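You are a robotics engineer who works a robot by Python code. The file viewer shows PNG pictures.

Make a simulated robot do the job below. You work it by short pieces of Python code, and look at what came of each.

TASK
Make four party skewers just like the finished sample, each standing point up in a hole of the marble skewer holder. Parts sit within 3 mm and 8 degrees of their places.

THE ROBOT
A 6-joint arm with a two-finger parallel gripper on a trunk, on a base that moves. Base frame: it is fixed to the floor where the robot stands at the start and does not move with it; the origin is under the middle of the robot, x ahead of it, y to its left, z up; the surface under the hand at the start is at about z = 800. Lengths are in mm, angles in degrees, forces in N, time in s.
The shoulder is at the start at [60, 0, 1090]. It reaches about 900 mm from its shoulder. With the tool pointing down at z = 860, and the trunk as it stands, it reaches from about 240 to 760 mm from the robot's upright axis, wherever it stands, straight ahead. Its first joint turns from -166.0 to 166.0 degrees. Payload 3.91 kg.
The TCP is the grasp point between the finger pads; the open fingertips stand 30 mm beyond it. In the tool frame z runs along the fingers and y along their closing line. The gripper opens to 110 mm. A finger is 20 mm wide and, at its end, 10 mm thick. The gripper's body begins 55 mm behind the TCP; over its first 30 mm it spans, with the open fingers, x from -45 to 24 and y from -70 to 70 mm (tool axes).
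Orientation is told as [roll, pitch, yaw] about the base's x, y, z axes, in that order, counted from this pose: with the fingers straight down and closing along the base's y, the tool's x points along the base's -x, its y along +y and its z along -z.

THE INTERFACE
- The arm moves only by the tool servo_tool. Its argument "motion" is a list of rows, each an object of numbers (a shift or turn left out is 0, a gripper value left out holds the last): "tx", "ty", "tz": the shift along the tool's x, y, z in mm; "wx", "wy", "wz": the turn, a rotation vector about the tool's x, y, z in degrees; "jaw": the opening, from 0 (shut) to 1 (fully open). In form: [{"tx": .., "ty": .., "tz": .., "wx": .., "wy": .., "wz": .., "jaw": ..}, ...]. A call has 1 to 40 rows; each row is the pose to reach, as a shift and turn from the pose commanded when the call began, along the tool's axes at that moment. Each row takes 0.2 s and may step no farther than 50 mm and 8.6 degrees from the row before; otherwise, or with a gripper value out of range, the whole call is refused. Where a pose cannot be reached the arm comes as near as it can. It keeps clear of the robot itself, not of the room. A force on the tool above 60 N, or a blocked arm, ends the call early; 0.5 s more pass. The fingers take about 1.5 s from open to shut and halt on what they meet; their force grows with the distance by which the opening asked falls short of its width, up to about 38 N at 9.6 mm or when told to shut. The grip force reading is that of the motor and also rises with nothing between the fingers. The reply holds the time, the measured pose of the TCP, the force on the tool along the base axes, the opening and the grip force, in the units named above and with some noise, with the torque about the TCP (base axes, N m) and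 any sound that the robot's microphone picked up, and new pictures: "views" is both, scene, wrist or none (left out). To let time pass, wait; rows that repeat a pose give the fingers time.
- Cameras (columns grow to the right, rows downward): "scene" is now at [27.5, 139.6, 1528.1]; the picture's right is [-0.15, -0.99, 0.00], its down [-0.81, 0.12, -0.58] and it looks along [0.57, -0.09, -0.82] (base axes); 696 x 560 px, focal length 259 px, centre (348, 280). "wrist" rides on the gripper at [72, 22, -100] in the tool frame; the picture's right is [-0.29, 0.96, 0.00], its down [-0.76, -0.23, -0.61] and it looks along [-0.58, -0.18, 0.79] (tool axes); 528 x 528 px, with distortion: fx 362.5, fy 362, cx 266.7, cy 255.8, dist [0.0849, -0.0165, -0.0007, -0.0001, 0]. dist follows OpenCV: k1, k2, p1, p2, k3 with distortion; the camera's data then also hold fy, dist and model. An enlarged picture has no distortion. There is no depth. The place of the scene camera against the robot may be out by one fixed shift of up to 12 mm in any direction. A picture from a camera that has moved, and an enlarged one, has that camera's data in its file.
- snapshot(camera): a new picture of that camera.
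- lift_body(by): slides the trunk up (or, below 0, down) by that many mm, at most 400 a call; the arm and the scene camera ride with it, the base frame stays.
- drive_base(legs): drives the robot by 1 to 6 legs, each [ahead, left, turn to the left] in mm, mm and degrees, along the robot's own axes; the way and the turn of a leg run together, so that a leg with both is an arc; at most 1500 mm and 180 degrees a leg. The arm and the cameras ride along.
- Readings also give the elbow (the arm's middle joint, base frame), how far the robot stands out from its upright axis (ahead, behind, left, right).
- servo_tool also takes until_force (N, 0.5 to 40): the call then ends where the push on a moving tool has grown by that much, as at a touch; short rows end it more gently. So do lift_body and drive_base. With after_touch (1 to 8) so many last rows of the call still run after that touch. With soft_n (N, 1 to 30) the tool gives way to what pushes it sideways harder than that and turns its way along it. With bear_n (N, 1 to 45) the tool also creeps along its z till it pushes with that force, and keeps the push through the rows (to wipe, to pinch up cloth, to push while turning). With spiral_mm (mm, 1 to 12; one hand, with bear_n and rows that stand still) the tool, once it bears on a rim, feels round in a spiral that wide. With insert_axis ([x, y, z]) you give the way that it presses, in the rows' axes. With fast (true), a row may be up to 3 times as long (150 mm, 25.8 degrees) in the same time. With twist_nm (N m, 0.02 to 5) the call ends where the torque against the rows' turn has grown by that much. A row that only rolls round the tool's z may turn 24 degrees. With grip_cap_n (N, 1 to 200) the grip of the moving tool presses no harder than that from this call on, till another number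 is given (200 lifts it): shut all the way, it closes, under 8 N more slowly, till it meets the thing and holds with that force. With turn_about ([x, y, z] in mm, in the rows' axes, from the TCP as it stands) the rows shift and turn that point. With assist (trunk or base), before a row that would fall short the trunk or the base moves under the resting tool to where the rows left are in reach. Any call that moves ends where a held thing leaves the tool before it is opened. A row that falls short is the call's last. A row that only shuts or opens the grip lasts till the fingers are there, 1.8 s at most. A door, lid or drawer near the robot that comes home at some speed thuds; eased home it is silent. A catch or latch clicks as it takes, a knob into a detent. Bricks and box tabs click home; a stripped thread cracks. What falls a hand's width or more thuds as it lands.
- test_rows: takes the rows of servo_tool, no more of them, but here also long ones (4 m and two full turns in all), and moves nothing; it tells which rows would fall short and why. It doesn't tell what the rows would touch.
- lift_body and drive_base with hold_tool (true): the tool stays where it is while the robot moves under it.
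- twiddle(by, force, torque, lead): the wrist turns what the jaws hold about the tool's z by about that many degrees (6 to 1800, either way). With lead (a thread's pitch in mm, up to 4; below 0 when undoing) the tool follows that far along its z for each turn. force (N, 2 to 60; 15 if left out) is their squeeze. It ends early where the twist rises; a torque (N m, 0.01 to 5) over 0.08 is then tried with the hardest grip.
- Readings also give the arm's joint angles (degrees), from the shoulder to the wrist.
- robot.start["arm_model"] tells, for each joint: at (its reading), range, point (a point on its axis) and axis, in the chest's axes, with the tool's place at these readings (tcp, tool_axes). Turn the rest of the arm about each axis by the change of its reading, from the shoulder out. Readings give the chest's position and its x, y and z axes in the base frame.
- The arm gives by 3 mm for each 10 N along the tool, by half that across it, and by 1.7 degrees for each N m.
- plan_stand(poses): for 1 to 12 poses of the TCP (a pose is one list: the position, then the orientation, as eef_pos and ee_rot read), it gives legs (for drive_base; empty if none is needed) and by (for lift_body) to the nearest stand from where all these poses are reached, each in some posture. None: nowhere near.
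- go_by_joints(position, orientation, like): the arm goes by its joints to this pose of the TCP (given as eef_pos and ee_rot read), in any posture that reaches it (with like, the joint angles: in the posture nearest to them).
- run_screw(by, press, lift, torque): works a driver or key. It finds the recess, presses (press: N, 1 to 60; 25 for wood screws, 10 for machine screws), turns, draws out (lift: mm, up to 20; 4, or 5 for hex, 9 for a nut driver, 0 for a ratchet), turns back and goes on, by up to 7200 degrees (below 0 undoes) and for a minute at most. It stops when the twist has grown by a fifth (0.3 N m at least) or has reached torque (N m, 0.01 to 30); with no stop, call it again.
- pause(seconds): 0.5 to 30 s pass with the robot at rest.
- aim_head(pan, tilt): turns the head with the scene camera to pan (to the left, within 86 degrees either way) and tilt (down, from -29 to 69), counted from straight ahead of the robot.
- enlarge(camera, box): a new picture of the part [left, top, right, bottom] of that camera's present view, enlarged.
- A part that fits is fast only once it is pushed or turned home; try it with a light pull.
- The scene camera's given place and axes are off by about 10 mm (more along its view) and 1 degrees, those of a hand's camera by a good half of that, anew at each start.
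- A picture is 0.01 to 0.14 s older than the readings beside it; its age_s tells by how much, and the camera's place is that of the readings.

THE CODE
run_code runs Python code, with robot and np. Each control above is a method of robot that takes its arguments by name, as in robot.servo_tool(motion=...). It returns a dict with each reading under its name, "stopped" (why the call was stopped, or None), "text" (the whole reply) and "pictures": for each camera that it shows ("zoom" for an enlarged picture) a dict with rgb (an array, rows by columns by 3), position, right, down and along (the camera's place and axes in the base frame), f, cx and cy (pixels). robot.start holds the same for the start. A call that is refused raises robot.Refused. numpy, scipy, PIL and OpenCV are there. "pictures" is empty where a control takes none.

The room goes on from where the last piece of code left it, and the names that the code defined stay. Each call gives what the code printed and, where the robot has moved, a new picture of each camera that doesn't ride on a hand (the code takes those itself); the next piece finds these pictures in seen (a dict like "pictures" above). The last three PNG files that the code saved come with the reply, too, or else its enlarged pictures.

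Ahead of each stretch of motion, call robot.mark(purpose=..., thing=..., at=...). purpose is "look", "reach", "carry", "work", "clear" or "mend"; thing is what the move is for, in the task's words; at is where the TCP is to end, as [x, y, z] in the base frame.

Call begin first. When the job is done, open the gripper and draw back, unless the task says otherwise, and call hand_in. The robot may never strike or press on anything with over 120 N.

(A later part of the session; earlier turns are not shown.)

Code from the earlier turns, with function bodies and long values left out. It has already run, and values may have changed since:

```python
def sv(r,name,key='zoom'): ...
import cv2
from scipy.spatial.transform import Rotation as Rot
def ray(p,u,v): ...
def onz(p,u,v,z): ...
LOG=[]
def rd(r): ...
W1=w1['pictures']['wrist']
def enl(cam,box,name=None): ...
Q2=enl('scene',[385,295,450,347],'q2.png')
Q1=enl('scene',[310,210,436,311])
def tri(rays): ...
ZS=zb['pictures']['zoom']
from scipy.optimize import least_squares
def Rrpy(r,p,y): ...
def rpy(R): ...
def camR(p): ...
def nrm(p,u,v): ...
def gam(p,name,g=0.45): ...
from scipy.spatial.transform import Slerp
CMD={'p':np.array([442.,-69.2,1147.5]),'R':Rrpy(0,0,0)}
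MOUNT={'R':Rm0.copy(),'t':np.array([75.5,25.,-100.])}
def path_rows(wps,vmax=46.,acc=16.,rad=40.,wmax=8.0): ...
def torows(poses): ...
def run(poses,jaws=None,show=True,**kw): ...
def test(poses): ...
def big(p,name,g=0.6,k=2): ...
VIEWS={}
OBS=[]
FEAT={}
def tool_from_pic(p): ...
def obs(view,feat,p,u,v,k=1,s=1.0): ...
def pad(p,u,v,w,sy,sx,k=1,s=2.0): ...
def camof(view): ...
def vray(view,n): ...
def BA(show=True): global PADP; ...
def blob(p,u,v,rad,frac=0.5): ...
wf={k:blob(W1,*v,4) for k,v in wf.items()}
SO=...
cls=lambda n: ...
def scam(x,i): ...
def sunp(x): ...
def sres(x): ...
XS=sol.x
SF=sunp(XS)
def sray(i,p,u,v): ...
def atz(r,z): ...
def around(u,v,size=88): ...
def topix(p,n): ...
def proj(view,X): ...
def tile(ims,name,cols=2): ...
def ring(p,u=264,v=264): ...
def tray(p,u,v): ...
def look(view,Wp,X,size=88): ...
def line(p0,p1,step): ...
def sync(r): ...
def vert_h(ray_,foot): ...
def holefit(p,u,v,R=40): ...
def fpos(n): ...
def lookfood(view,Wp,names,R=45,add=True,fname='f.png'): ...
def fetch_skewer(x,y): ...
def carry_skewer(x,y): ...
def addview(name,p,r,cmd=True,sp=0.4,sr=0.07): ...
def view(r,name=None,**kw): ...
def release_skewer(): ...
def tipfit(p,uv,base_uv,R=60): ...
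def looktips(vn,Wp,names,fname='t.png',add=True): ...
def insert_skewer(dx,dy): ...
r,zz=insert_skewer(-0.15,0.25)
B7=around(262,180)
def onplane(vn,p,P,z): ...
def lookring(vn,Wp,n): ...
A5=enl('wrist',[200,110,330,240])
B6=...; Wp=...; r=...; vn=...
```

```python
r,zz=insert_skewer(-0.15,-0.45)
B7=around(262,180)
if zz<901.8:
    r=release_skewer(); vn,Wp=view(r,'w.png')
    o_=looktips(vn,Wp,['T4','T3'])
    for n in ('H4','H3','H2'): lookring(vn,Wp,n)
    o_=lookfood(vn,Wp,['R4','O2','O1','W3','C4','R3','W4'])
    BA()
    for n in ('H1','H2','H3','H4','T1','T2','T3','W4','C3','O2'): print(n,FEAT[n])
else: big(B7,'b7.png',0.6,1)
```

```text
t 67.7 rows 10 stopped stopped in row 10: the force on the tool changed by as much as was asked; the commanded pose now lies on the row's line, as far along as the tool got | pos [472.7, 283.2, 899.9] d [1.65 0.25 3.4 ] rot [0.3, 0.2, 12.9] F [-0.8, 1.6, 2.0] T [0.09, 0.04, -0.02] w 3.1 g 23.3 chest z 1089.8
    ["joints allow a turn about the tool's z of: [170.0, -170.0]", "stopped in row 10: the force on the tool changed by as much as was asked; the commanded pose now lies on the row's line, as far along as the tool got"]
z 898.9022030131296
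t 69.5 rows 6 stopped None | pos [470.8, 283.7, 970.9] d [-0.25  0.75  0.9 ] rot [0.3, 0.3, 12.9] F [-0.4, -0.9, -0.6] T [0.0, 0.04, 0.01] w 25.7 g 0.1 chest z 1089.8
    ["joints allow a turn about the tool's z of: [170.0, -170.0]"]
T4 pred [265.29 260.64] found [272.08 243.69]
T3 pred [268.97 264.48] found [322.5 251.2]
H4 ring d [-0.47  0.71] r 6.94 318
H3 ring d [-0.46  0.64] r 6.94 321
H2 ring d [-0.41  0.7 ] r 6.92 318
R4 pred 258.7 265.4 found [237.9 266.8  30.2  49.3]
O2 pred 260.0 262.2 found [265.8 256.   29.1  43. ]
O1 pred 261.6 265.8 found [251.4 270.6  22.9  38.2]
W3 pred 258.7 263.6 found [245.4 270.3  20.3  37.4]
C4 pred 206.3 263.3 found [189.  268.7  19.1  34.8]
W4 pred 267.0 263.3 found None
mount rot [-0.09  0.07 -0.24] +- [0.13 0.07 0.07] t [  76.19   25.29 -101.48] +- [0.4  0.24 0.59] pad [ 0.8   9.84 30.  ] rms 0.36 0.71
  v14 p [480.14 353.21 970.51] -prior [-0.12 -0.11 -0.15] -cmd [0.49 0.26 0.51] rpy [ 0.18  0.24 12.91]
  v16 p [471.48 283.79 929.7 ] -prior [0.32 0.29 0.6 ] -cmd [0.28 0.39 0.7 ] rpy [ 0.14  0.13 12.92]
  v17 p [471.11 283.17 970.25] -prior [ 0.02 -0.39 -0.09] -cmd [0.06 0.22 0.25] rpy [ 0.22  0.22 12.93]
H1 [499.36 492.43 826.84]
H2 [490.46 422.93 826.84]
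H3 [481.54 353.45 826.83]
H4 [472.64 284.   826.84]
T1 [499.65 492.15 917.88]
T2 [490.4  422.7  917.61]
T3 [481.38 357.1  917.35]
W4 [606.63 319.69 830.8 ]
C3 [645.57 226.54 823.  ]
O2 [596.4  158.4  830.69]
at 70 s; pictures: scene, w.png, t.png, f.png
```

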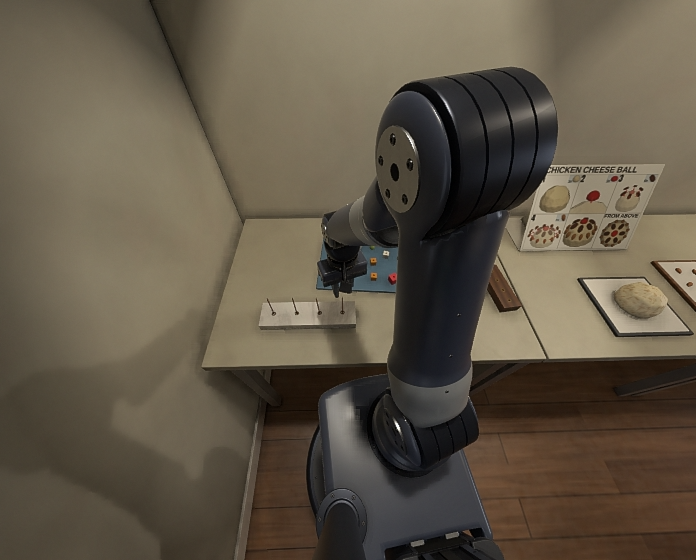

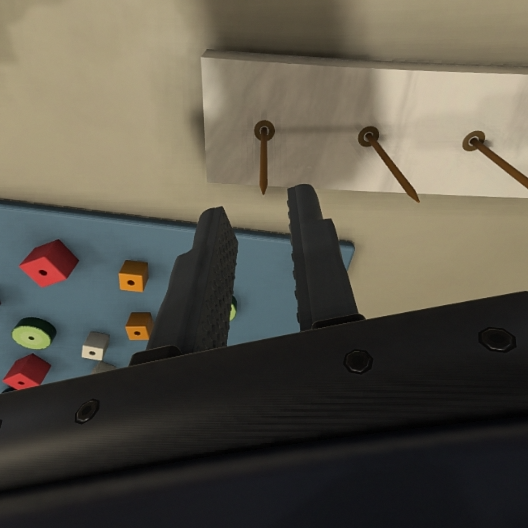

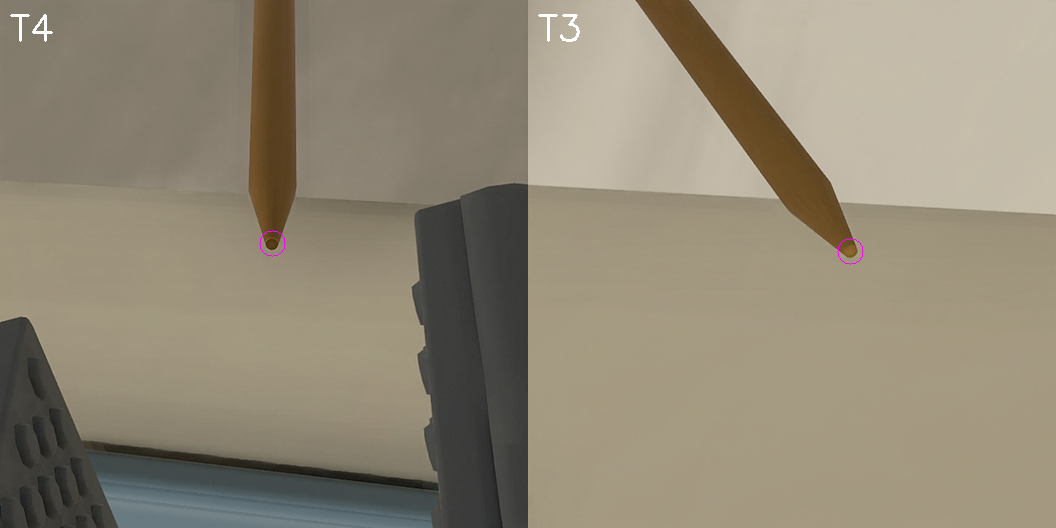

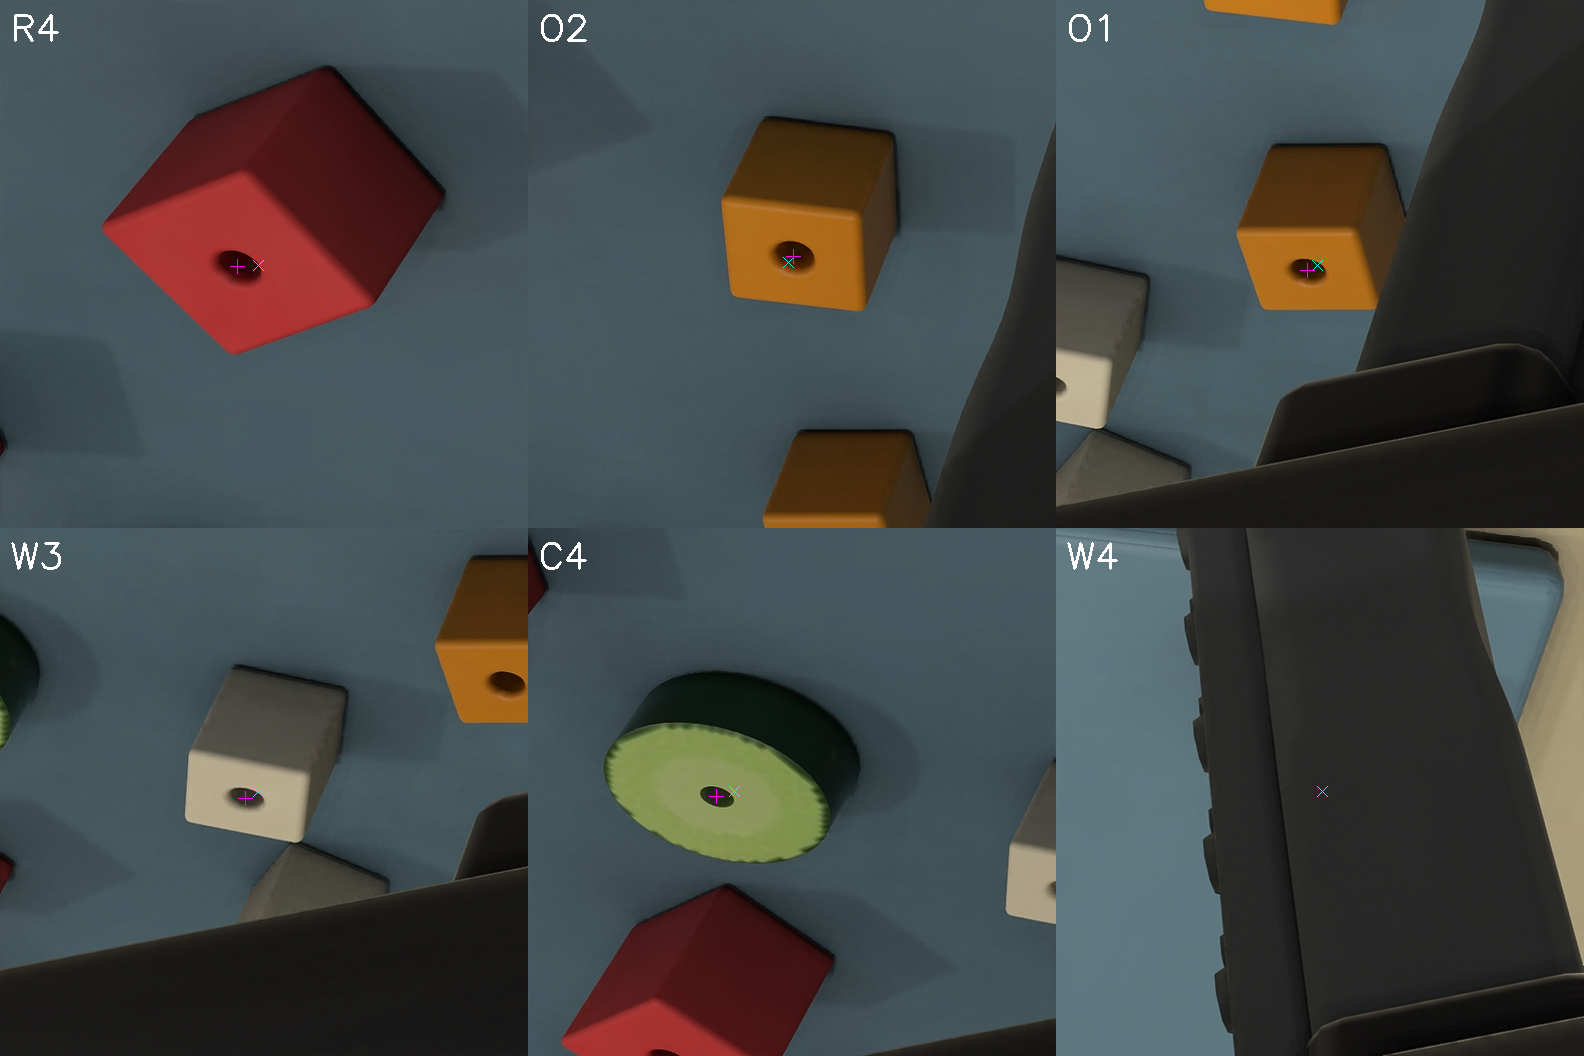

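```python
known=[n for n in ('H1','H2','H3','H4','W4','C3','O2','O1','C2','W1') if n in FEAT]
def refit_scene():
    global XS,SF
    def rs(x):
        F=sunp(x); cams=[scam(x,0),scam(x,1)]; e=[]
        for i,n,m in SO:
            if n not in F: continue
            c=cams[i][1].T@(F[n]-cams[i][0]); e+=list((c[:2]/c[2]-m)/0.0005)
        for o in OBS:
            if o[1] in F:
                oc,R=camof(o[0]); c=R.T@(F[o[1]]-oc); e+=list((c[:2]/c[2]-o[2])/0.0012)
        oc,R=camof('v1')
        for n,uv in wf.items():
            c=R.T@(F[n]-oc); e+=list((c[:2]/c[2]-nrm(W1,*uv))/0.003)
        return np.concatenate([e,x[:3]/17,x[3:6]/10,x[6:9]/1.2,x[9:12]/1.5])
    s=least_squares(rs,XS); XS=s.x; SF=sunp(XS); print(XS[:12],np.sqrt(np.mean(s.fun**2)))
refit_scene()
for n in SF: print(n,SF[n],FEAT.get(n,''))
def fpos(n): return FEAT[n] if n in FEAT else SF[n]
cor={'R1':[(256,151),(300,187),(246,224),(201,188),(248,268),2],'R2':[(1064,329),(1112,374),(1055,405),(1005,361),(1045,451),2],'R3':[(1112,577),(1194,579),(1200,643),(1114,639),(1185,688),2],'R4':[(940,699),(984,754),(915,785),(871,727),(907,831),2],
'W1':[(534,352),(580,371),(549,405),(502,387),(548,442),2],'W2':[(828,340),(875,358),(844,393),(799,373),(840,430),2],'W3':[(818,454),(876,458),(868,503),(809,498),(858,541),2],'W4':[(163,728),(221,741),(199,788),(140,775),(201,824),2]}
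YW={}
def sqfit(X):
    E=[X[(i+1)%4]-X[i] for i in range(4)]; a=np.angle(sum(np.exp(4j*np.arctan2(e[1],e[0])) for e in E))/4
    return np.degrees(a),[round(float(np.linalg.norm(e)),1) for e in E]
for n,c in cor.items():
    X=[atz(sray(1,Q1,u/2,v/2),SF[n][2]) for u,v in c[:4]]; YW[n],L=sqfit(X)
    print(n,round(YW[n],1),L,'h',round(vert_h(sray(1,Q1,c[4][0]/2,c[4][1]/2),X[2])[0],1))
z=o_['R4'][0]; X=[atz(vray(vn,nrm(z,*q)),SF['R4'][2]) for q in [(245,169),(376,304),(233,356),(101,228)]]; print('R4 wrist',sqfit(X),vert_h(vray(vn,nrm(z,330,66)),X[0]))
z=o_['C4'][0]; X=[atz(vray(vn,nrm(z,*q)),SF['C4'][2]) for q in [(76,243),(302,290),(140,195),(235,335)]]; print('C4 radii',[np.linalg.norm(x-atz(vray(vn,nrm(z,189,268.7)),SF['C4'][2])) for x in X],vert_h(vray(vn,nrm(z,185,143)),X[2]))
print('board',[atz(sray(1,Q1,u/2,v/2),811.5) for u,v in [(175,155),(1200,199),(1314,925),(68,865)]])
zH=SF['H1'][2]
for nm,i,p,pts,z in (('red',0,ZS,[(317,377),(417,345)],zH),('red',1,Q2,[(281,319),(330,395),(407,365)],zH),('white',0,ZS,[(290,168),(325,240),(402,215)],zH+56),('white',1,Q2,[(341,229),(377,291),(440,268)],zH+56)):
    X=[atz(sray(i,p,*q),z) for q in pts]
    print(nm,[(round(np.degrees(np.arctan2(*(X[j+1]-X[j])[1::-1]))%90,1),round(np.linalg.norm(X[j+1]-X[j]),1)) for j in range(len(X)-1)])
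```

```text
[-11.82 -10.55  -5.29 -12.69  -3.39   3.92  -0.14  -0.56  -0.09  -0.37  -0.04  -0.8 ] 0.23334738315776013
C1 [791.48 242.   823.04] 
C2 [731.89 269.33 823.04] [731.91 269.31 823.13]
C3 [645.52 226.57 823.04] [645.57 226.54 823.  ]
C4 [668.51  36.6  823.04] 
G1 [804.22 114.42 832.05] 
G2 [733.7  134.84 832.05] 
H1 [499.36 492.43 826.85] [499.36 492.43 826.84]
H2 [490.46 422.94 826.85] [490.46 422.93 826.84]
H3 [481.54 353.44 826.85] [481.54 353.45 826.83]
H4 [472.65 283.99 826.85] [472.64 284.   826.84]
Hc1 [543.55 526.77 826.85] 
Hc2 [506.94 239.55 826.85] 
Hc3 [427.8  249.46 826.85] 
Hc4 [464.54 536.36 826.85] 
K1 [798.   291.32 829.48] 
K2 [816.93  59.59 829.48] 
K3 [784.2   13.67 829.48] 
K4 [771.17 -34.54 829.48] 
O1 [661.82 145.7  830.46] [661.34 146.   830.85]
O2 [596.59 158.2  830.46] [596.4  158.4  830.69]
R1 [848.99 268.71 836.28] 
R2 [722.08   9.71 836.28] 
R3 [615.46   9.7  836.28] 
R4 [575.61  94.7  836.28] 
Sc1 [430.04 101.62 826.85] 
Sc3 [352.83  41.72 826.85] 
Sc4 [361.39 110.1  826.85] 
St [391.55  71.63 917.9 ] 
W1 [746.48 182.57 830.57] [741.4  186.3  834.41]
W2 [737.86  82.41 830.57] 
W3 [687.75  92.97 830.57] 
W4 [606.78 319.53 830.57] [606.63 319.69 830.8 ]
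R1 35.0 [24.5, 26.4, 24.5, 26.9] h -21.0
R2 25.4 [24.8, 25.5, 24.6, 26.7] h -22.3
R3 -12.9 [26.0, 26.1, 26.7, 25.4] h -22.7
R4 18.5 [23.7, 25.0, 24.4, 24.8] h -23.7
W1 -40.4 [17.6, 19.1, 17.6, 19.8] h -18.1
W2 -42.0 [17.4, 20.3, 17.1, 19.1] h -17.9
W3 -18.0 [19.1, 20.2, 19.2, 19.9] h -19.2
W4 -25.6 [18.6, 18.7, 18.7, 18.8] h -18.9
R4 wrist (np.float64(18.84796943222263), [25.7, 25.5, 25.3, 25.4]) (np.float64(-24.673216094999475), np.float64(0.44422995635358914))
C4 radii [np.float64(17.661520960489458), np.float64(18.03149512688076), np.float64(18.263134398720382), np.float64(17.42482971598293)] (np.float64(-12.345186948101968), np.float64(1.1960714909184784))
board [array([895.76, 292.04, 811.5 ]), array([818.55, -76.1 , 811.5 ]), array([508.89, -11.35, 811.5 ]), array([585.94, 357.16, 811.5 ])]
red [(np.float64(11.1), np.float64(24.3))]
red [(np.float64(15.2), np.float64(25.1)), (np.float64(12.8), np.float64(24.5))]
white [(np.float64(14.4), np.float64(19.5)), (np.float64(11.8), np.float64(17.8))]
white [(np.float64(11.1), np.float64(19.2)), (np.float64(12.0), np.float64(18.8))]
at 70 s; pictures: none, as the robot has not moved
```

```python
be=[atz(sray(1,Q1,u/2,v/2),801) for u,v in [(0,94),(1392,80)]]; print('table back edge',be)
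nb=np.array([be[0][1]-be[1][1],-(be[0][0]-be[1][0])]); nb/=np.linalg.norm(nb); print(nb,[(n,round(float((be[0][:2]-SF[n][:2])@nb),1)) for n in('R1','K1','K2','K3','K4','C1')])
ZBOARD=811.4; HT={'R':25.,'C':11.7,'W':19.2}; WID={'R':25.,'C':36.,'W':19.,'K':18.}
def Rlean(yaw,lean): return Rot.from_euler('z',yaw,degrees=True).as_matrix()@Rrpy(0,-lean,0)
print(Rlean(0,15)[:,2])
def grasp_pose(n,yaw,tipz,lean=0,xy=None):
    R=Rlean(yaw,lean); c=np.array([*(fpos(n)[:2] if xy is None else xy),ZBOARD+tipz+4])
    return c-R@np.array([0,0,26.]),R
for n,yaw,tz,ln in (('R1',35,14,15),('R1',35,14,12),('K2',-10,4,0),('K2',-10,4,10),('K4',-10,4,0)):
    p,R=grasp_pose(n,yaw,tz,ln); print(n,ln,p,test([(p+[-30,0,110],R),(p+[0,0,50],R),(p,R)]))
```

```text
table back edge [array([950.93, 353.77, 801.  ]), array([ 882.41, -176.24,  801.  ])]
[ 0.99 -0.13] [('R1', 90.2), ('K1', 143.7), ('K2', 95.2), ('K3', 121.8), ('K4', 128.5), ('C1', 143.8)]
[ 0.26  0.   -0.97]
R1 15 [843.48 264.85 854.51] every row is in reach
R1 12 [844.56 265.61 854.83] every row is in reach
K2 0 [816.93  59.59 845.4 ] every row is in reach
K2 10 [812.48  60.37 845.01] every row is in reach
K4 0 [771.17 -34.54 845.4 ] every row is in reach
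at 70 s; pictures: scene
```

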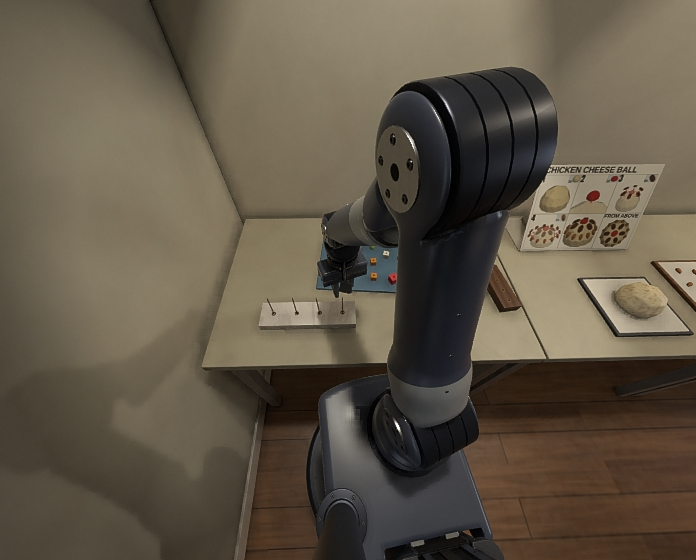

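```python
NAME={'R':'red cube','C':'cucumber slice','W':'white cube','K':'black olive'}
def reach(n,yaw,tipz,lean=0,gap=13,hover=0,xy=None,close=True,cap=10):
    p,R=grasp_pose(n,yaw,tipz,lean,xy); c=CMD['p']
    robot.mark(purpose='reach',thing=NAME[n[0]],at=[float(x) for x in p])
    d=p[:2]-c[:2]; L=np.linalg.norm(d); u=d/L
    wps=[dict(p=[*(c[:2]+u*min(55,L*0.35)),max(c[2],970)],rad=40,R=Slerp([0,1],Rot.from_matrix([CMD['R'],R]))([min(55,L*0.35)/L]).as_matrix()[0]),
         dict(p=[p[0],p[1],p[2]+80],R=R,rad=42),dict(p=[p[0],p[1],p[2]+hover],v=22)]
    ps=path_rows(wps); j={0:WID[n[0]]+gap}
    if close and not hover: ps=ps+[ps[-1]]; j[len(ps)-1]=0
    return run(ps,j,grip_cap_n=cap)
def inhand(name='g.png',ztop=None):
    """top hole of the held piece: ray in the tool frame"""
    z=around(262,218); big(z,name,0.6,1); return z
r=reach('R4',18.7,14)
vn,Wp=view(r,'w.png')
G=inhand()
o_=lookfood(vn,Wp,['O2','O1','W3','C4','R3','W2','R2'])
```

```text
t 76.9 rows 12 stopped None | pos [578.1, 91.4, 866.5] d [ 2.49 -3.3  11.1 ] rot [-1.5, -0.3, 18.5] F [1.4, -8.8, 28.5] T [-0.68, -0.1, 0.02] w 17.8 g 10.7 chest z 1091.1
    ["joints allow a turn about the tool's z of: [200.0, -140.0]"]
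O2 pred 264.6 263.6 found None
C4 pred 263.7 267.3 found None
R3 pred 261.6 261.9 found None
at 79 s; pictures: scene, w.png, g.png, f.png
```

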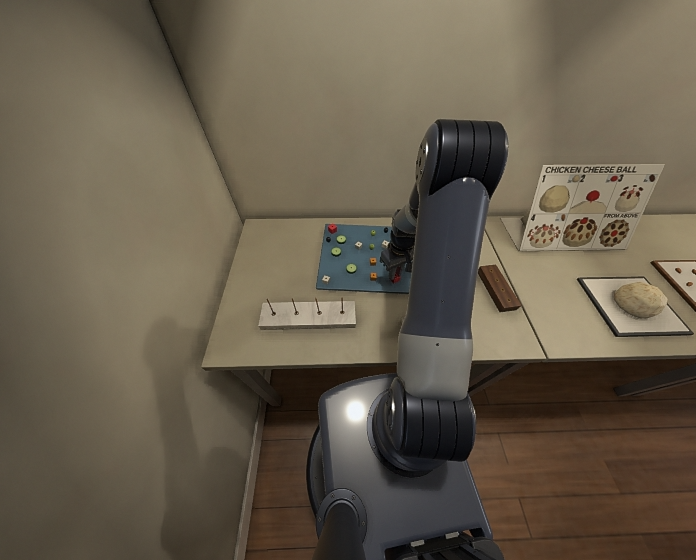

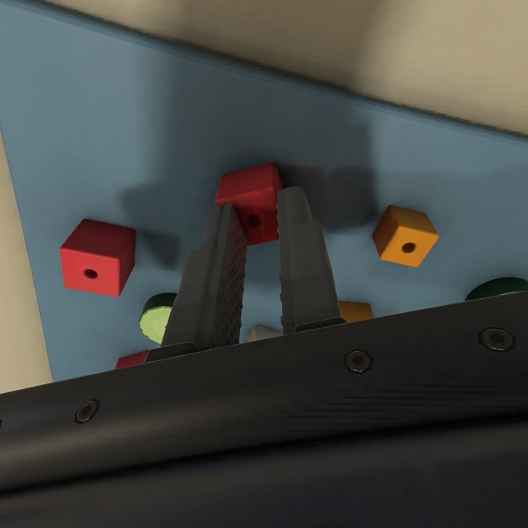

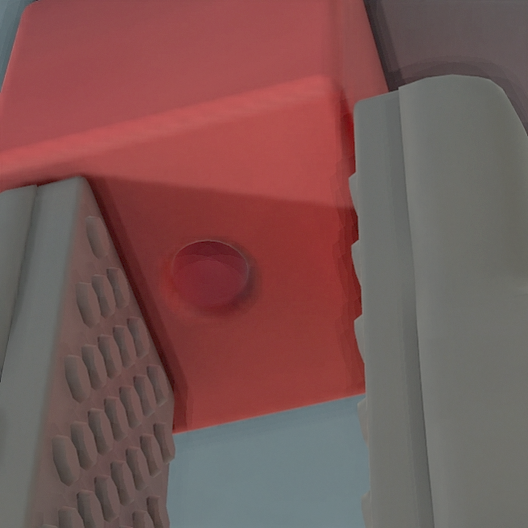

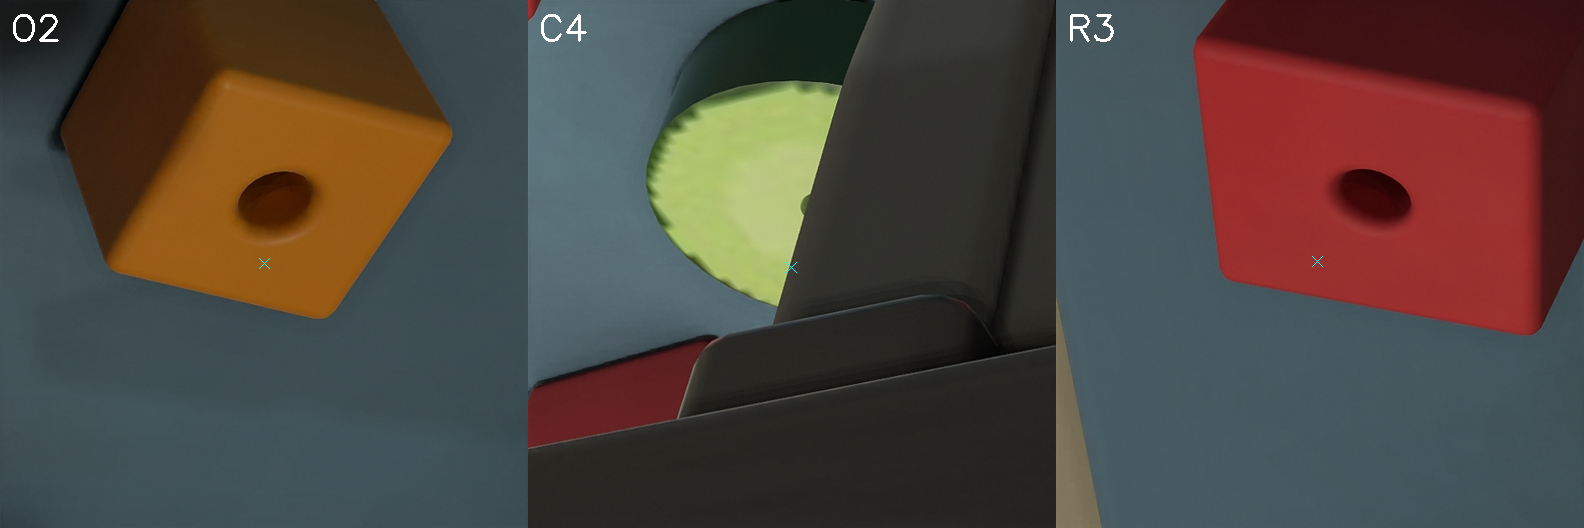

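```python
print(r['text'])
addview(vn,Wp,r,cmd=False); V=VIEWS[vn]; print(V['p'],rpy(V['R']),CMD['p'])
for n,uv in (('O2',(275,207)),('R3',(315,199))):
    print(n,atz(vray(vn,nrm(o_[n][0],*uv)),fpos(n)[2]),fpos(n))
print('R4',atz(vray(vn,nrm(G,210,278)),836.4),SF['R4'])
print('finger corners',atz(tray(G,355,100),30),atz(tray(G,84,175),30))
p,R=grasp_pose('R4',18.7,14); print(p)
```

```text
time_s: 76.9
eef_pos: [578.1, 91.4, 866.5]
ee_rot: [-1.5, -0.3, 18.5]
ft_force: [1.4, -8.8, 28.5]
ft_torque: [-0.68, -0.1, 0.02]
gripper_width: 17.8
grip_force: 10.7
joint angles: [13.1, 49.8, 0.0, 89.9, -1.7, 39.2, -30.2]
elbow: [383.3, 139.9, 1348.1]
joints allow a turn about the tool's z of: [200.0, -140.0]
trunk travel left (down, up): [-530.0, 60.0]
robot x, y, heading: [72.6, 195.7, 0.0]
stands out: [554.0, 296.0, 296.0, 296.0]
chest position: [73.7, 196.9, 1091.1]
chest axes: [[1.0, 0.0, 0.0003], [0.0, 1.0, 0.0002], [-0.0003, -0.0002, 1.0]]
head pan, tilt: [-8.5, 54.8]
[578.69  91.54 866.42] [-1.49 -0.34 18.5 ] [575.61  94.7  855.4 ]
O2 [596.63 158.67 830.69] [596.4  158.4  830.69]
R3 [615.36  10.37 836.28] [615.46   9.7  836.28]
R4 [580.92  87.32 836.4 ] [575.61  94.7  836.28]
finger corners [ 9.99  9.7  30.  ] [ 9.82 -9.61 30.  ]
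[575.61  94.7  855.4 ]
at 79 s; pictures: none, as the robot has not moved
```

```python
save=dict(p=CMD['p'].copy(),R=CMD['R'].copy())
CMD['p']=LOG[-2]['cmd_p'].copy(); CMD['R']=LOG[-2]['cmd_R'].copy()
p,R=grasp_pose('R4',18.7,14); c=CMD['p']; d=p[:2]-c[:2]; L=np.linalg.norm(d); u=d/L
wps=[dict(p=[*(c[:2]+u*min(55,L*0.35)),max(c[2],970)],rad=40),dict(p=[p[0],p[1],p[2]+80],R=R,rad=42),dict(p=[p[0],p[1],p[2]],v=22)]
ps=path_rows(wps); P=np.array([c]+[q[0] for q in ps]); CMD.update(save)
for q in P: print(round(float((p[:2]-q[:2])@u),1),round(q[2]-p[2],1))
def simlag(P,tau,order=1):
    t=np.arange(0,len(P)*0.2+1.5,0.005); A=np.column_stack([np.interp(t,np.arange(len(P))*0.2,P[:,k]) for k in range(3)])
    for o in range(order):
        Y=A.copy()
        for i in range(1,len(t)): Y[i]=Y[i-1]+(A[i]-Y[i-1])*0.005/(tau/order)
        A=Y
    return t,A
for order in (1,2,4):
    t,A=simlag(P,0.25,order); i=np.argmax(A[:,2]<p[2]+11); print(order,'t',t[i],'of',(len(P)-1)*0.2,'lateral',(p[:2]-A[i,:2])@u)
```

```text
215.3 114.6
207.4 114.6
185.1 114.3
148.8 111.0
106.1 102.9
63.6 93.7
26.2 84.0
7.5 67.9
0.7 48.4
0.0 27.6
0.0 8.0
0.0 0.0
1 t 2.295 of 2.2 lateral 1.2463057730532696
2 t 2.2600000000000002 of 2.2 lateral 0.2557338559417009
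4 t 2.23 of 2.2 lateral 0.037046406710833146
at 79 s; pictures: none, as the robot has not moved
```

```python
robot.mark(purpose='mend',thing='red cube',at=[580.5,88,855.4])
c=CMD['p'].copy(); R=CMD['R'].copy()
ps=[(c+[0.5,-0.7,6],R),(c+[1,-1.5,14],R),(c+[2,-3,22],R),(c+[3.8,-5.2,27],R),(c+[5,-6.8,29],R)]
r=run(ps,{0:18,3:40})
vn,Wp=view(r,'w.png')
G=around(262,200,120); big(G,'g.png',0.6,2)
```

```text
t 81.7 rows 5 stopped None | pos [579.1, 87.8, 883.5] d [-1.51 -0.1  -0.9 ] rot [-0.1, -0.1, 18.4] F [0.3, 0.6, -0.1] T [0.01, 0.01, 0.0] w 40.4 g 0.2 chest z 1090.4
    ["joints allow a turn about the tool's z of: [200.0, -140.0]"]
at 82 s; pictures: scene, w.png, g.png
```

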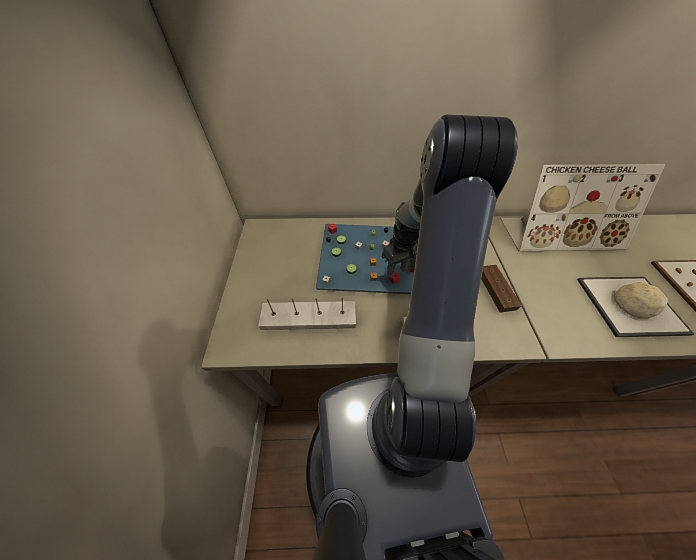

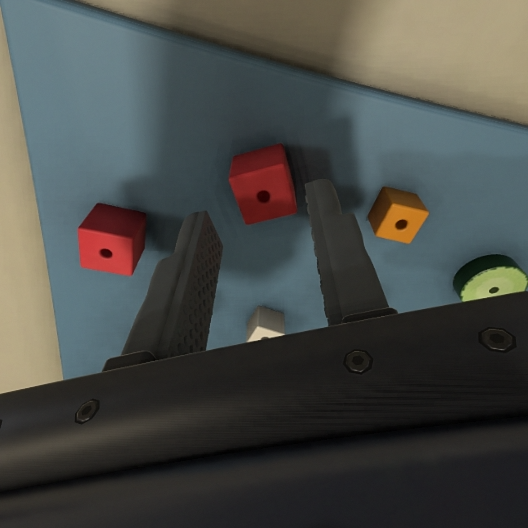

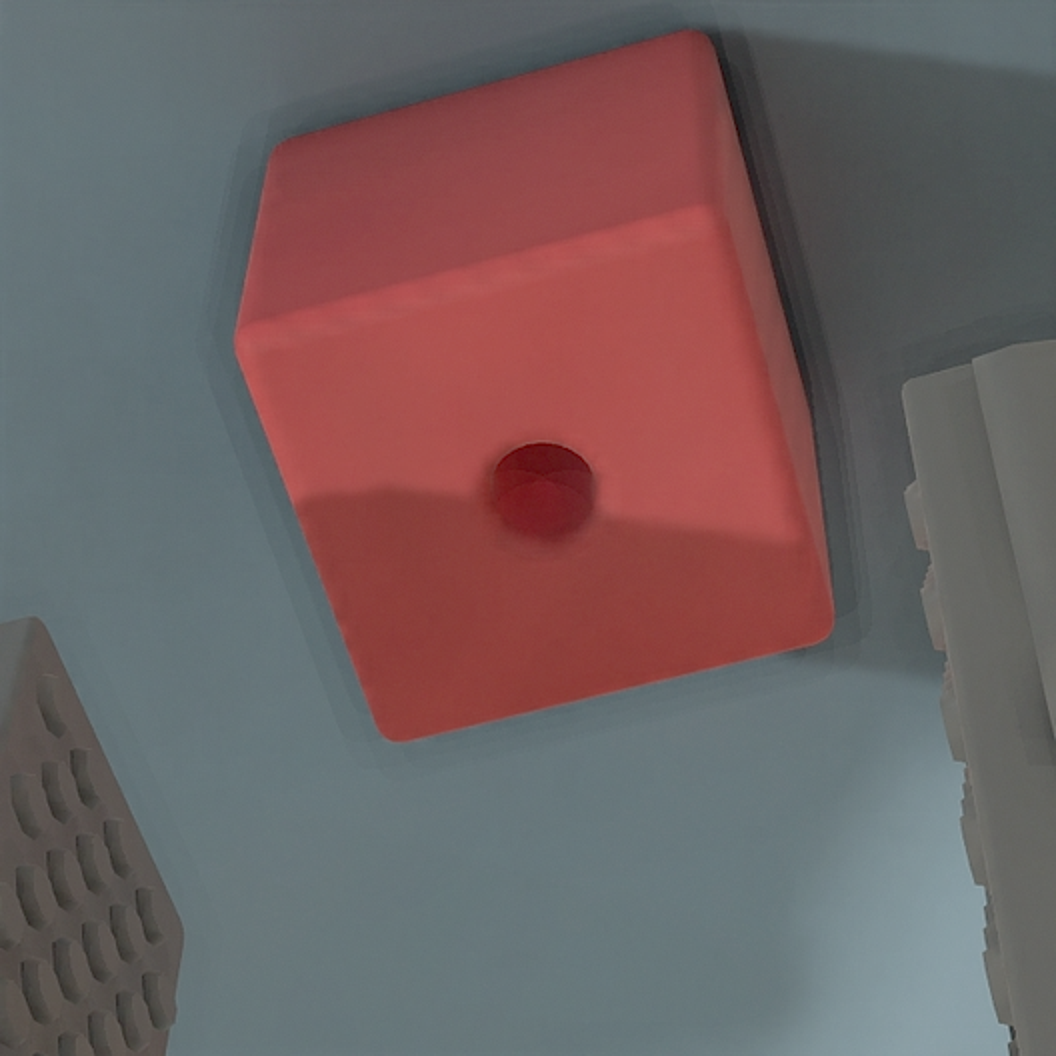

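```python
def lookfood(view,Wp,names,R=None,add=True,fname='f.png'):
    ims=[];out={}
    for n in names:
        X=fpos(n); uv=topix(Wp,proj(view,X))
        if not(8<uv[0]<520 and 4<uv[1]<385-0.19*uv[0]): continue
        z=around(*uv); u,v=topix(z,proj(view,X)); o,Rc=camof(view); RR=R or 6.0*z['f']/(Rc.T@(X-o))[2]
        h=holefit(z,u,v,RR)
        if h is not None: h=holefit(z,h[0],h[1],max(h[2],h[3])*0.85) or h
        if h is not None and not(0.6<max(h[2],h[3])/(RR*5.2/6)<1.9): h=None
        im=z['rgb'].copy(); cv2.putText(im,n,(10,40),0,1.2,(255,255,255),2); cv2.drawMarker(im,(int(u),int(v)),(0,255,255),cv2.MARKER_TILTED_CROSS,10,1)
        if h is not None:
            cv2.drawMarker(im,(int(h[0]),int(h[1])),(255,0,255),cv2.MARKER_CROSS,14,1)
            if add: obs(view,n,z,h[0],h[1],s=2.5)
            print(n,'at',atz(vray(view,nrm(z,h[0],h[1])),X[2]),'was',X)
        else: print(n,'not found')
        out[n]=(z,h); ims.append(im)
    if ims and fname: tile(ims,fname,min(3,len(ims)))
    return out
OBS[:]=[o for o in OBS if o[1]!='R4']
o_=lookfood(vn,Wp,['O2','R3','C3'])
X=atz(vray(vn,nrm(G,543/2,497/2)),836.4); print('R4',X,'view',VIEWS[vn]['p'],VIEWS[vn]['p']-CMD['p'])
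for a,b in (((410,741),(820,644)),((240,362),(374,715))):
    e=atz(vray(vn,nrm(G,b[0]/2,b[1]/2)),836.2)-atz(vray(vn,nrm(G,a[0]/2,a[1]/2)),836.2); print(np.degrees(np.arctan2(e[1],e[0]))%90)
```

```text
O2 at [596.79 157.76 830.69] was [596.4  158.4  830.69]
R3 at [615.61   9.27 836.28] was [615.46   9.7  836.28]
C3 at [645.89 226.19 823.  ] was [645.57 226.54 823.  ]
R4 [580.17  88.62 836.4 ] view [580.2   87.79 884.08] [-0.41 -0.11 -0.32]
17.417628829704896
17.762933659009406
at 82 s; pictures: f.png
```

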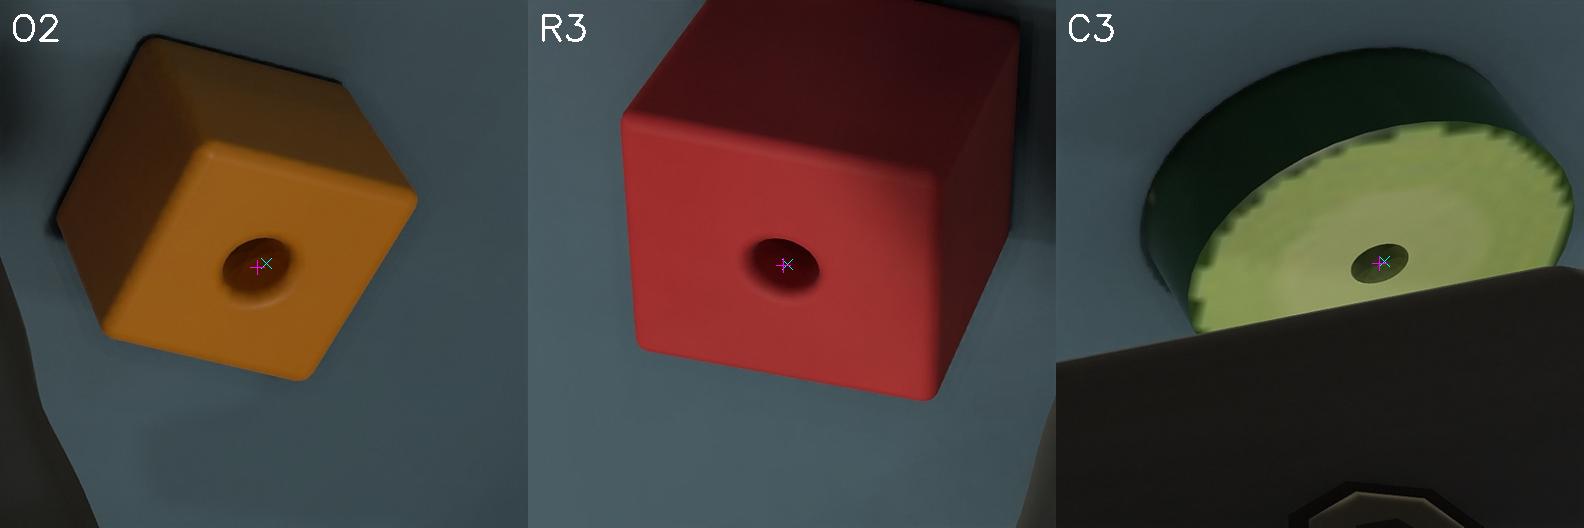

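```python
robot.mark(purpose='reach',thing='red cube',at=[580.6,88.7,855.4])
r=run(path_rows([dict(p=[580.6,88.7,855.4],R=Rrpy(0,0,18),v=14)],acc=10))
def okfree(r,w): return np.linalg.norm(r['ft_force'])<3.5 and abs(r['gripper_width']-w)<2 and abs(r['eef_pos'][2]-CMD['p'][2])<3.2
def shut(): return run([(CMD['p'].copy(),CMD['R'].copy())],{0:0})
if okfree(r,40):
    r=shut()
vn,Wp=view(r,'w.png'); G=inhand()
```

```text
t 82.7 rows 4 stopped None | pos [580.9, 89.2, 855.1] d [ 0.3  0.5 -0.3] rot [-0.1, -0.1, 18.0] F [0.0, 0.1, 0.3] T [0.0, 0.04, 0.05] w 40.4 g 0.0 chest z 1090.4
    ["joints allow a turn about the tool's z of: [200.0, -140.0]"]
t 84.1 rows 1 stopped None | pos [580.7, 88.6, 856.8] d [ 0.1 -0.1  1.4] rot [-0.1, 0.2, 18.0] F [0.1, 0.2, 1.2] T [0.03, -0.02, 0.01] w 25.7 g 6.6 chest z 1090.4
    ['mean force: [0.15, 0.0, -0.11]', "joints allow a turn about the tool's z of: [200.0, -140.0]"]
at 84 s; pictures: scene, w.png, g.png
```

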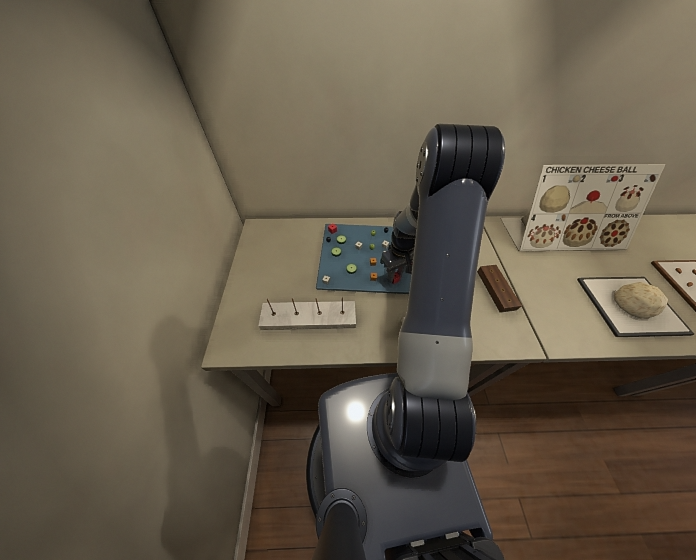

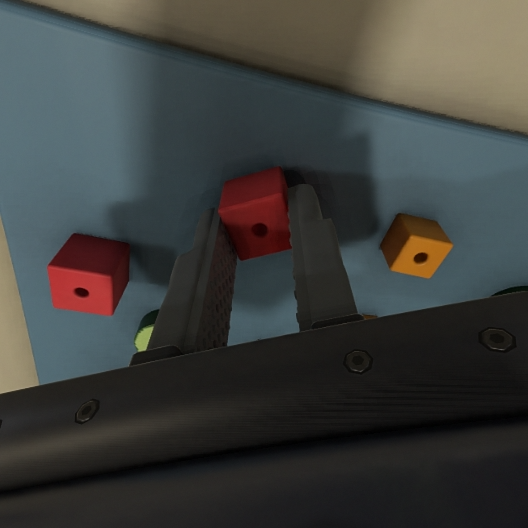

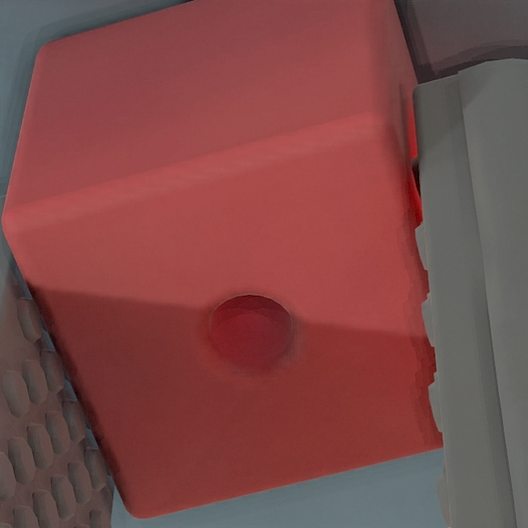

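```python
o_=lookfood(vn,Wp,['O2','R3'],fname=None); BA()
HELD={}
def sethand(vn,G,uv,ztop,kind,h):
    V=VIEWS[vn]; X=atz(vray(vn,nrm(G,*uv)),ztop); top=V['R'].T@(X-V['p'])
    HELD.update(kind=kind,top=top,axis=V['R'].T@np.array([0,0,-1.]),h=h,n0=nrm(G,*uv)); HELD['bot']=top+HELD['axis']*h; print('in hand: top',top,'bottom',HELD['bot'])
print(FEAT['R3'],FEAT['O2'])
sethand(vn,G,(251,337),FEAT['R3'][2],'R',26.)
YS=12.7
def carry(i,lean=0,zh=1003.):
    R=Rlean(YS,lean); T=FEAT['T%d'%i]; c=CMD['p']
    xy=T[:2]-(R@HELD['bot'])[:2]-[0.3,0.2]
    robot.mark(purpose='carry',thing=NAME[HELD['kind']],at=[float(xy[0]),float(xy[1]),float(STACK[i]+HELD['bot'][2])])
    d=xy-c[:2]; L=np.linalg.norm(d); u=d/L
    wps=[dict(p=[c[0],c[1],c[2]+75],rad=50,v=30),dict(p=[*(xy-u*min(90,L*0.55)),zh+8],R=R,rad=50),dict(p=[*xy,zh],v=30)]
    return run(path_rows(wps))
STACK={i:826.9 for i in (1,2,3,4)}
r=carry(1)
vn,Wp=view(r,'w.png'); G=around(262,200,120); big(G,'g.png',0.6,2)
```

```text
O2 at [596.49 158.4  830.69] was [596.4  158.4  830.69]
R3 at [615.56   9.53 836.28] was [615.46   9.7  836.28]
mount rot [-0.1   0.08 -0.25] +- [0.12 0.07 0.06] t [  76.22   25.28 -101.47] +- [0.38 0.24 0.59] pad [ 0.8   9.84 30.  ] rms 0.35 0.7
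  v17 p [471.12 283.15 970.29] -prior [ 0.03 -0.42 -0.05] -cmd [0.07 0.2  0.29] rpy [ 0.22  0.21 12.92]
  v19 p [580.01  88.04 884.11] -prior [-0.19  0.25  0.03] -cmd [-0.6   0.14 -0.29] rpy [-0.07 -0.13 18.48]
  v20 p [580.83  88.79 855.43] -prior [ 0.12 -0.22 -0.07] -cmd [0.23 0.09 0.03] rpy [-0.08  0.15 18.02]
[614.53  10.13 837.45] [596.69 158.2  830.49]
in hand: top [ 1.42 -0.05 17.99] bottom [ 1.35 -0.01 43.99]
t 87.6 rows 15 stopped None | pos [501.6, 494.4, 1003.3] d [0.94 2.12 0.3 ] rot [-0.1, 0.0, 12.5] F [-0.2, 0.6, -0.2] T [-0.01, 0.0, -0.01] w 25.4 g 7.0 chest z 1089.4
    ["joints allow a turn about the tool's z of: [140.0, -190.0]"]
at 88 s; pictures: scene, w.png, g.png
```

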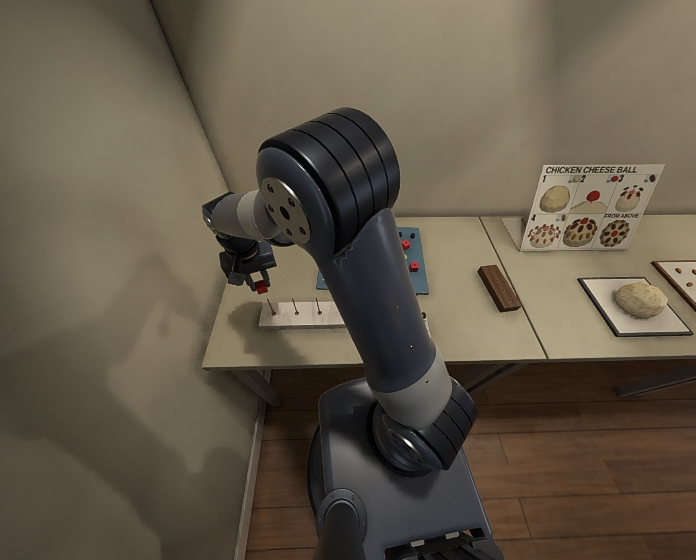

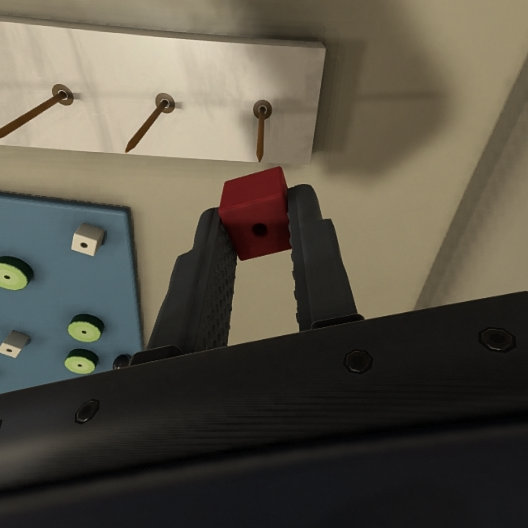

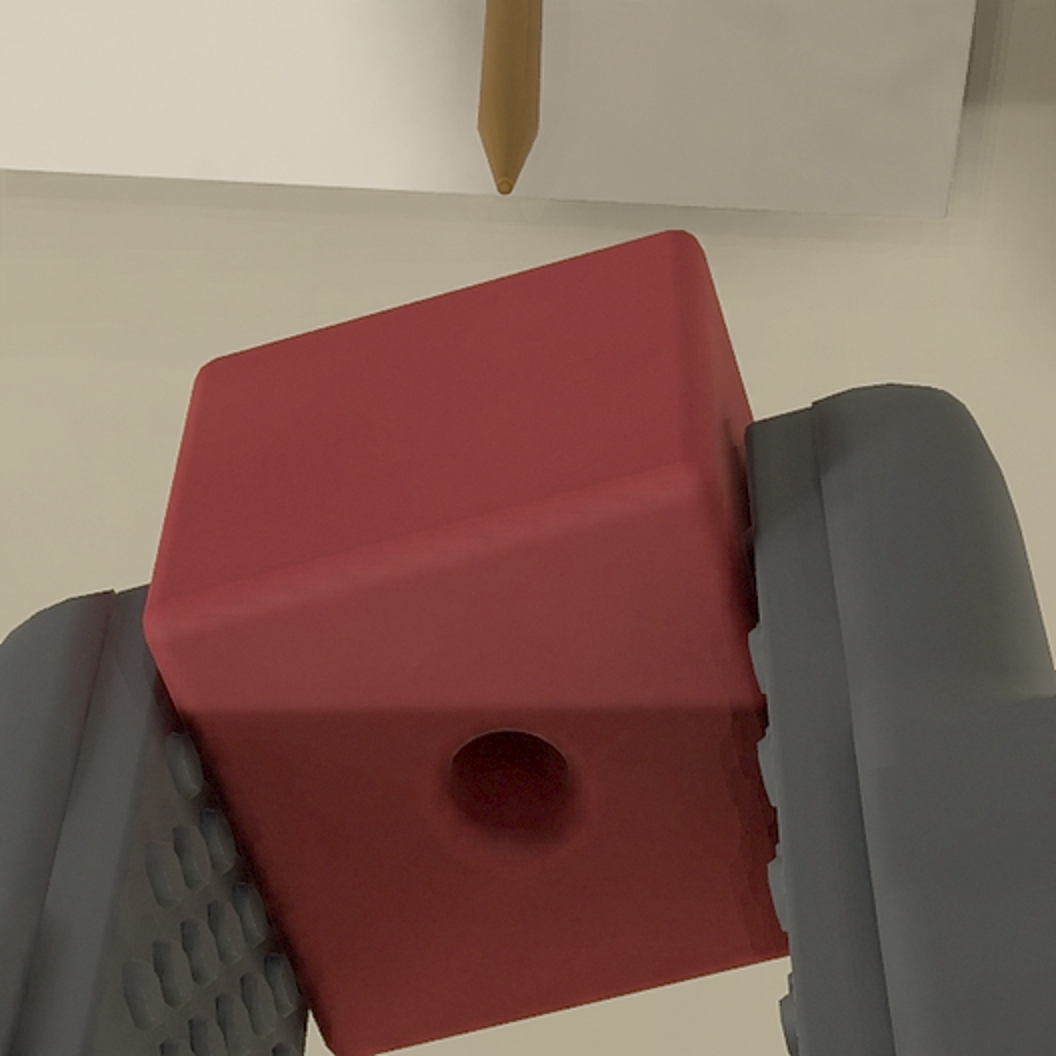

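```python
def localize(vn):
    V=VIEWS[vn]; ob=[o for o in OBS if o[0]==vn and o[1] in FEAT and o[1][0]!='T']
    def rs(x):
        p=V['p0']+x[:3]; R=V['R0']@Rot.from_rotvec(x[3:]/200).as_matrix(); e=[]
        for o in ob:
            c=MOUNT['R'].T@(R.T@(FEAT[o[1]]-p)-MOUNT['t']); e+=list((c[:2]/c[2]-o[2])/max(o[3],0.0006))
        return np.concatenate([e,x[:3]/0.5,x[3:]/200/np.radians(0.07)])
    s=least_squares(rs,np.zeros(6),loss='soft_l1',f_scale=2); V['p']=V['p0']+s.x[:3]; V['R']=V['R0']@Rot.from_rotvec(s.x[3:]/200).as_matrix()
    print('view-cmd',V['p']-CMD['p'],'rpy',rpy(V['R']),'n',len(ob),'max res',np.abs(s.fun).max().round(1))
ZT=917.6
def tips(vn,Wp,idx):
    o=looktips(vn,Wp,['T%d'%i for i in idx],add=False)
    for n,m in o.items():
        X=atz(vray(vn,m),ZT); print(n,X,'rel hole',(X-FEAT['H'+n[1]])[:2],'moved',(X-FEAT.get(n,X))[:2]); FEAT[n]=X
    return o
OBS[:]=[o for o in OBS if not(o[1][0]=='T')] if False else OBS
for n in ('H1','H2','H3'): lookring(vn,Wp,n)
o_=lookfood(vn,Wp,['W4','C2','C1','W1'],fname=None)
localize(vn)
tips(vn,Wp,[1,2])
V=VIEWS[vn]; top=atz(tray(G,510/2,789/2),HELD['top'][2]); print('top now',top)
B=V['p']+V['R']@HELD['bot']; print('bottom-tip',B-FEAT['T1'],'bottom-hole',B-FEAT['H1'])
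```

```text
H1 ring d [ 0.23 -0.42] r 6.89 266
H2 ring d [ 0.31 -0.37] r 6.88 305
H3 ring d [ 0.34 -0.33] r 6.89 314
W4 at [606.83 319.9  830.78] was [606.71 319.7  830.78]
C2 at [731.75 269.86 823.12] was [732.03 269.34 823.12]
C1 at [791.23 242.57 823.04] was [791.48 242.   823.04]
view-cmd [ 0.38  1.45 -0.08] rpy [-0.14 -0.01 12.46] n 5 max res 0.8
T1 pred [263.92 263.57] found [260.8  263.53]
T2 pred [259.75 264.15] found [254.76 263.25]
T1 [499.73 491.87 917.6 ] rel hole [ 0.35 -0.56] moved [ 0.08 -0.29]
T2 [490.3 422.3 917.6] rel hole [-0.2  -0.63] moved [-0.12 -0.4 ]
top now [ 1.52  0.06 17.99]
bottom-tip [ 0.03  1.45 41.33] bottom-hole [  0.38   0.89 132.13]
at 88 s; pictures: t.png
```

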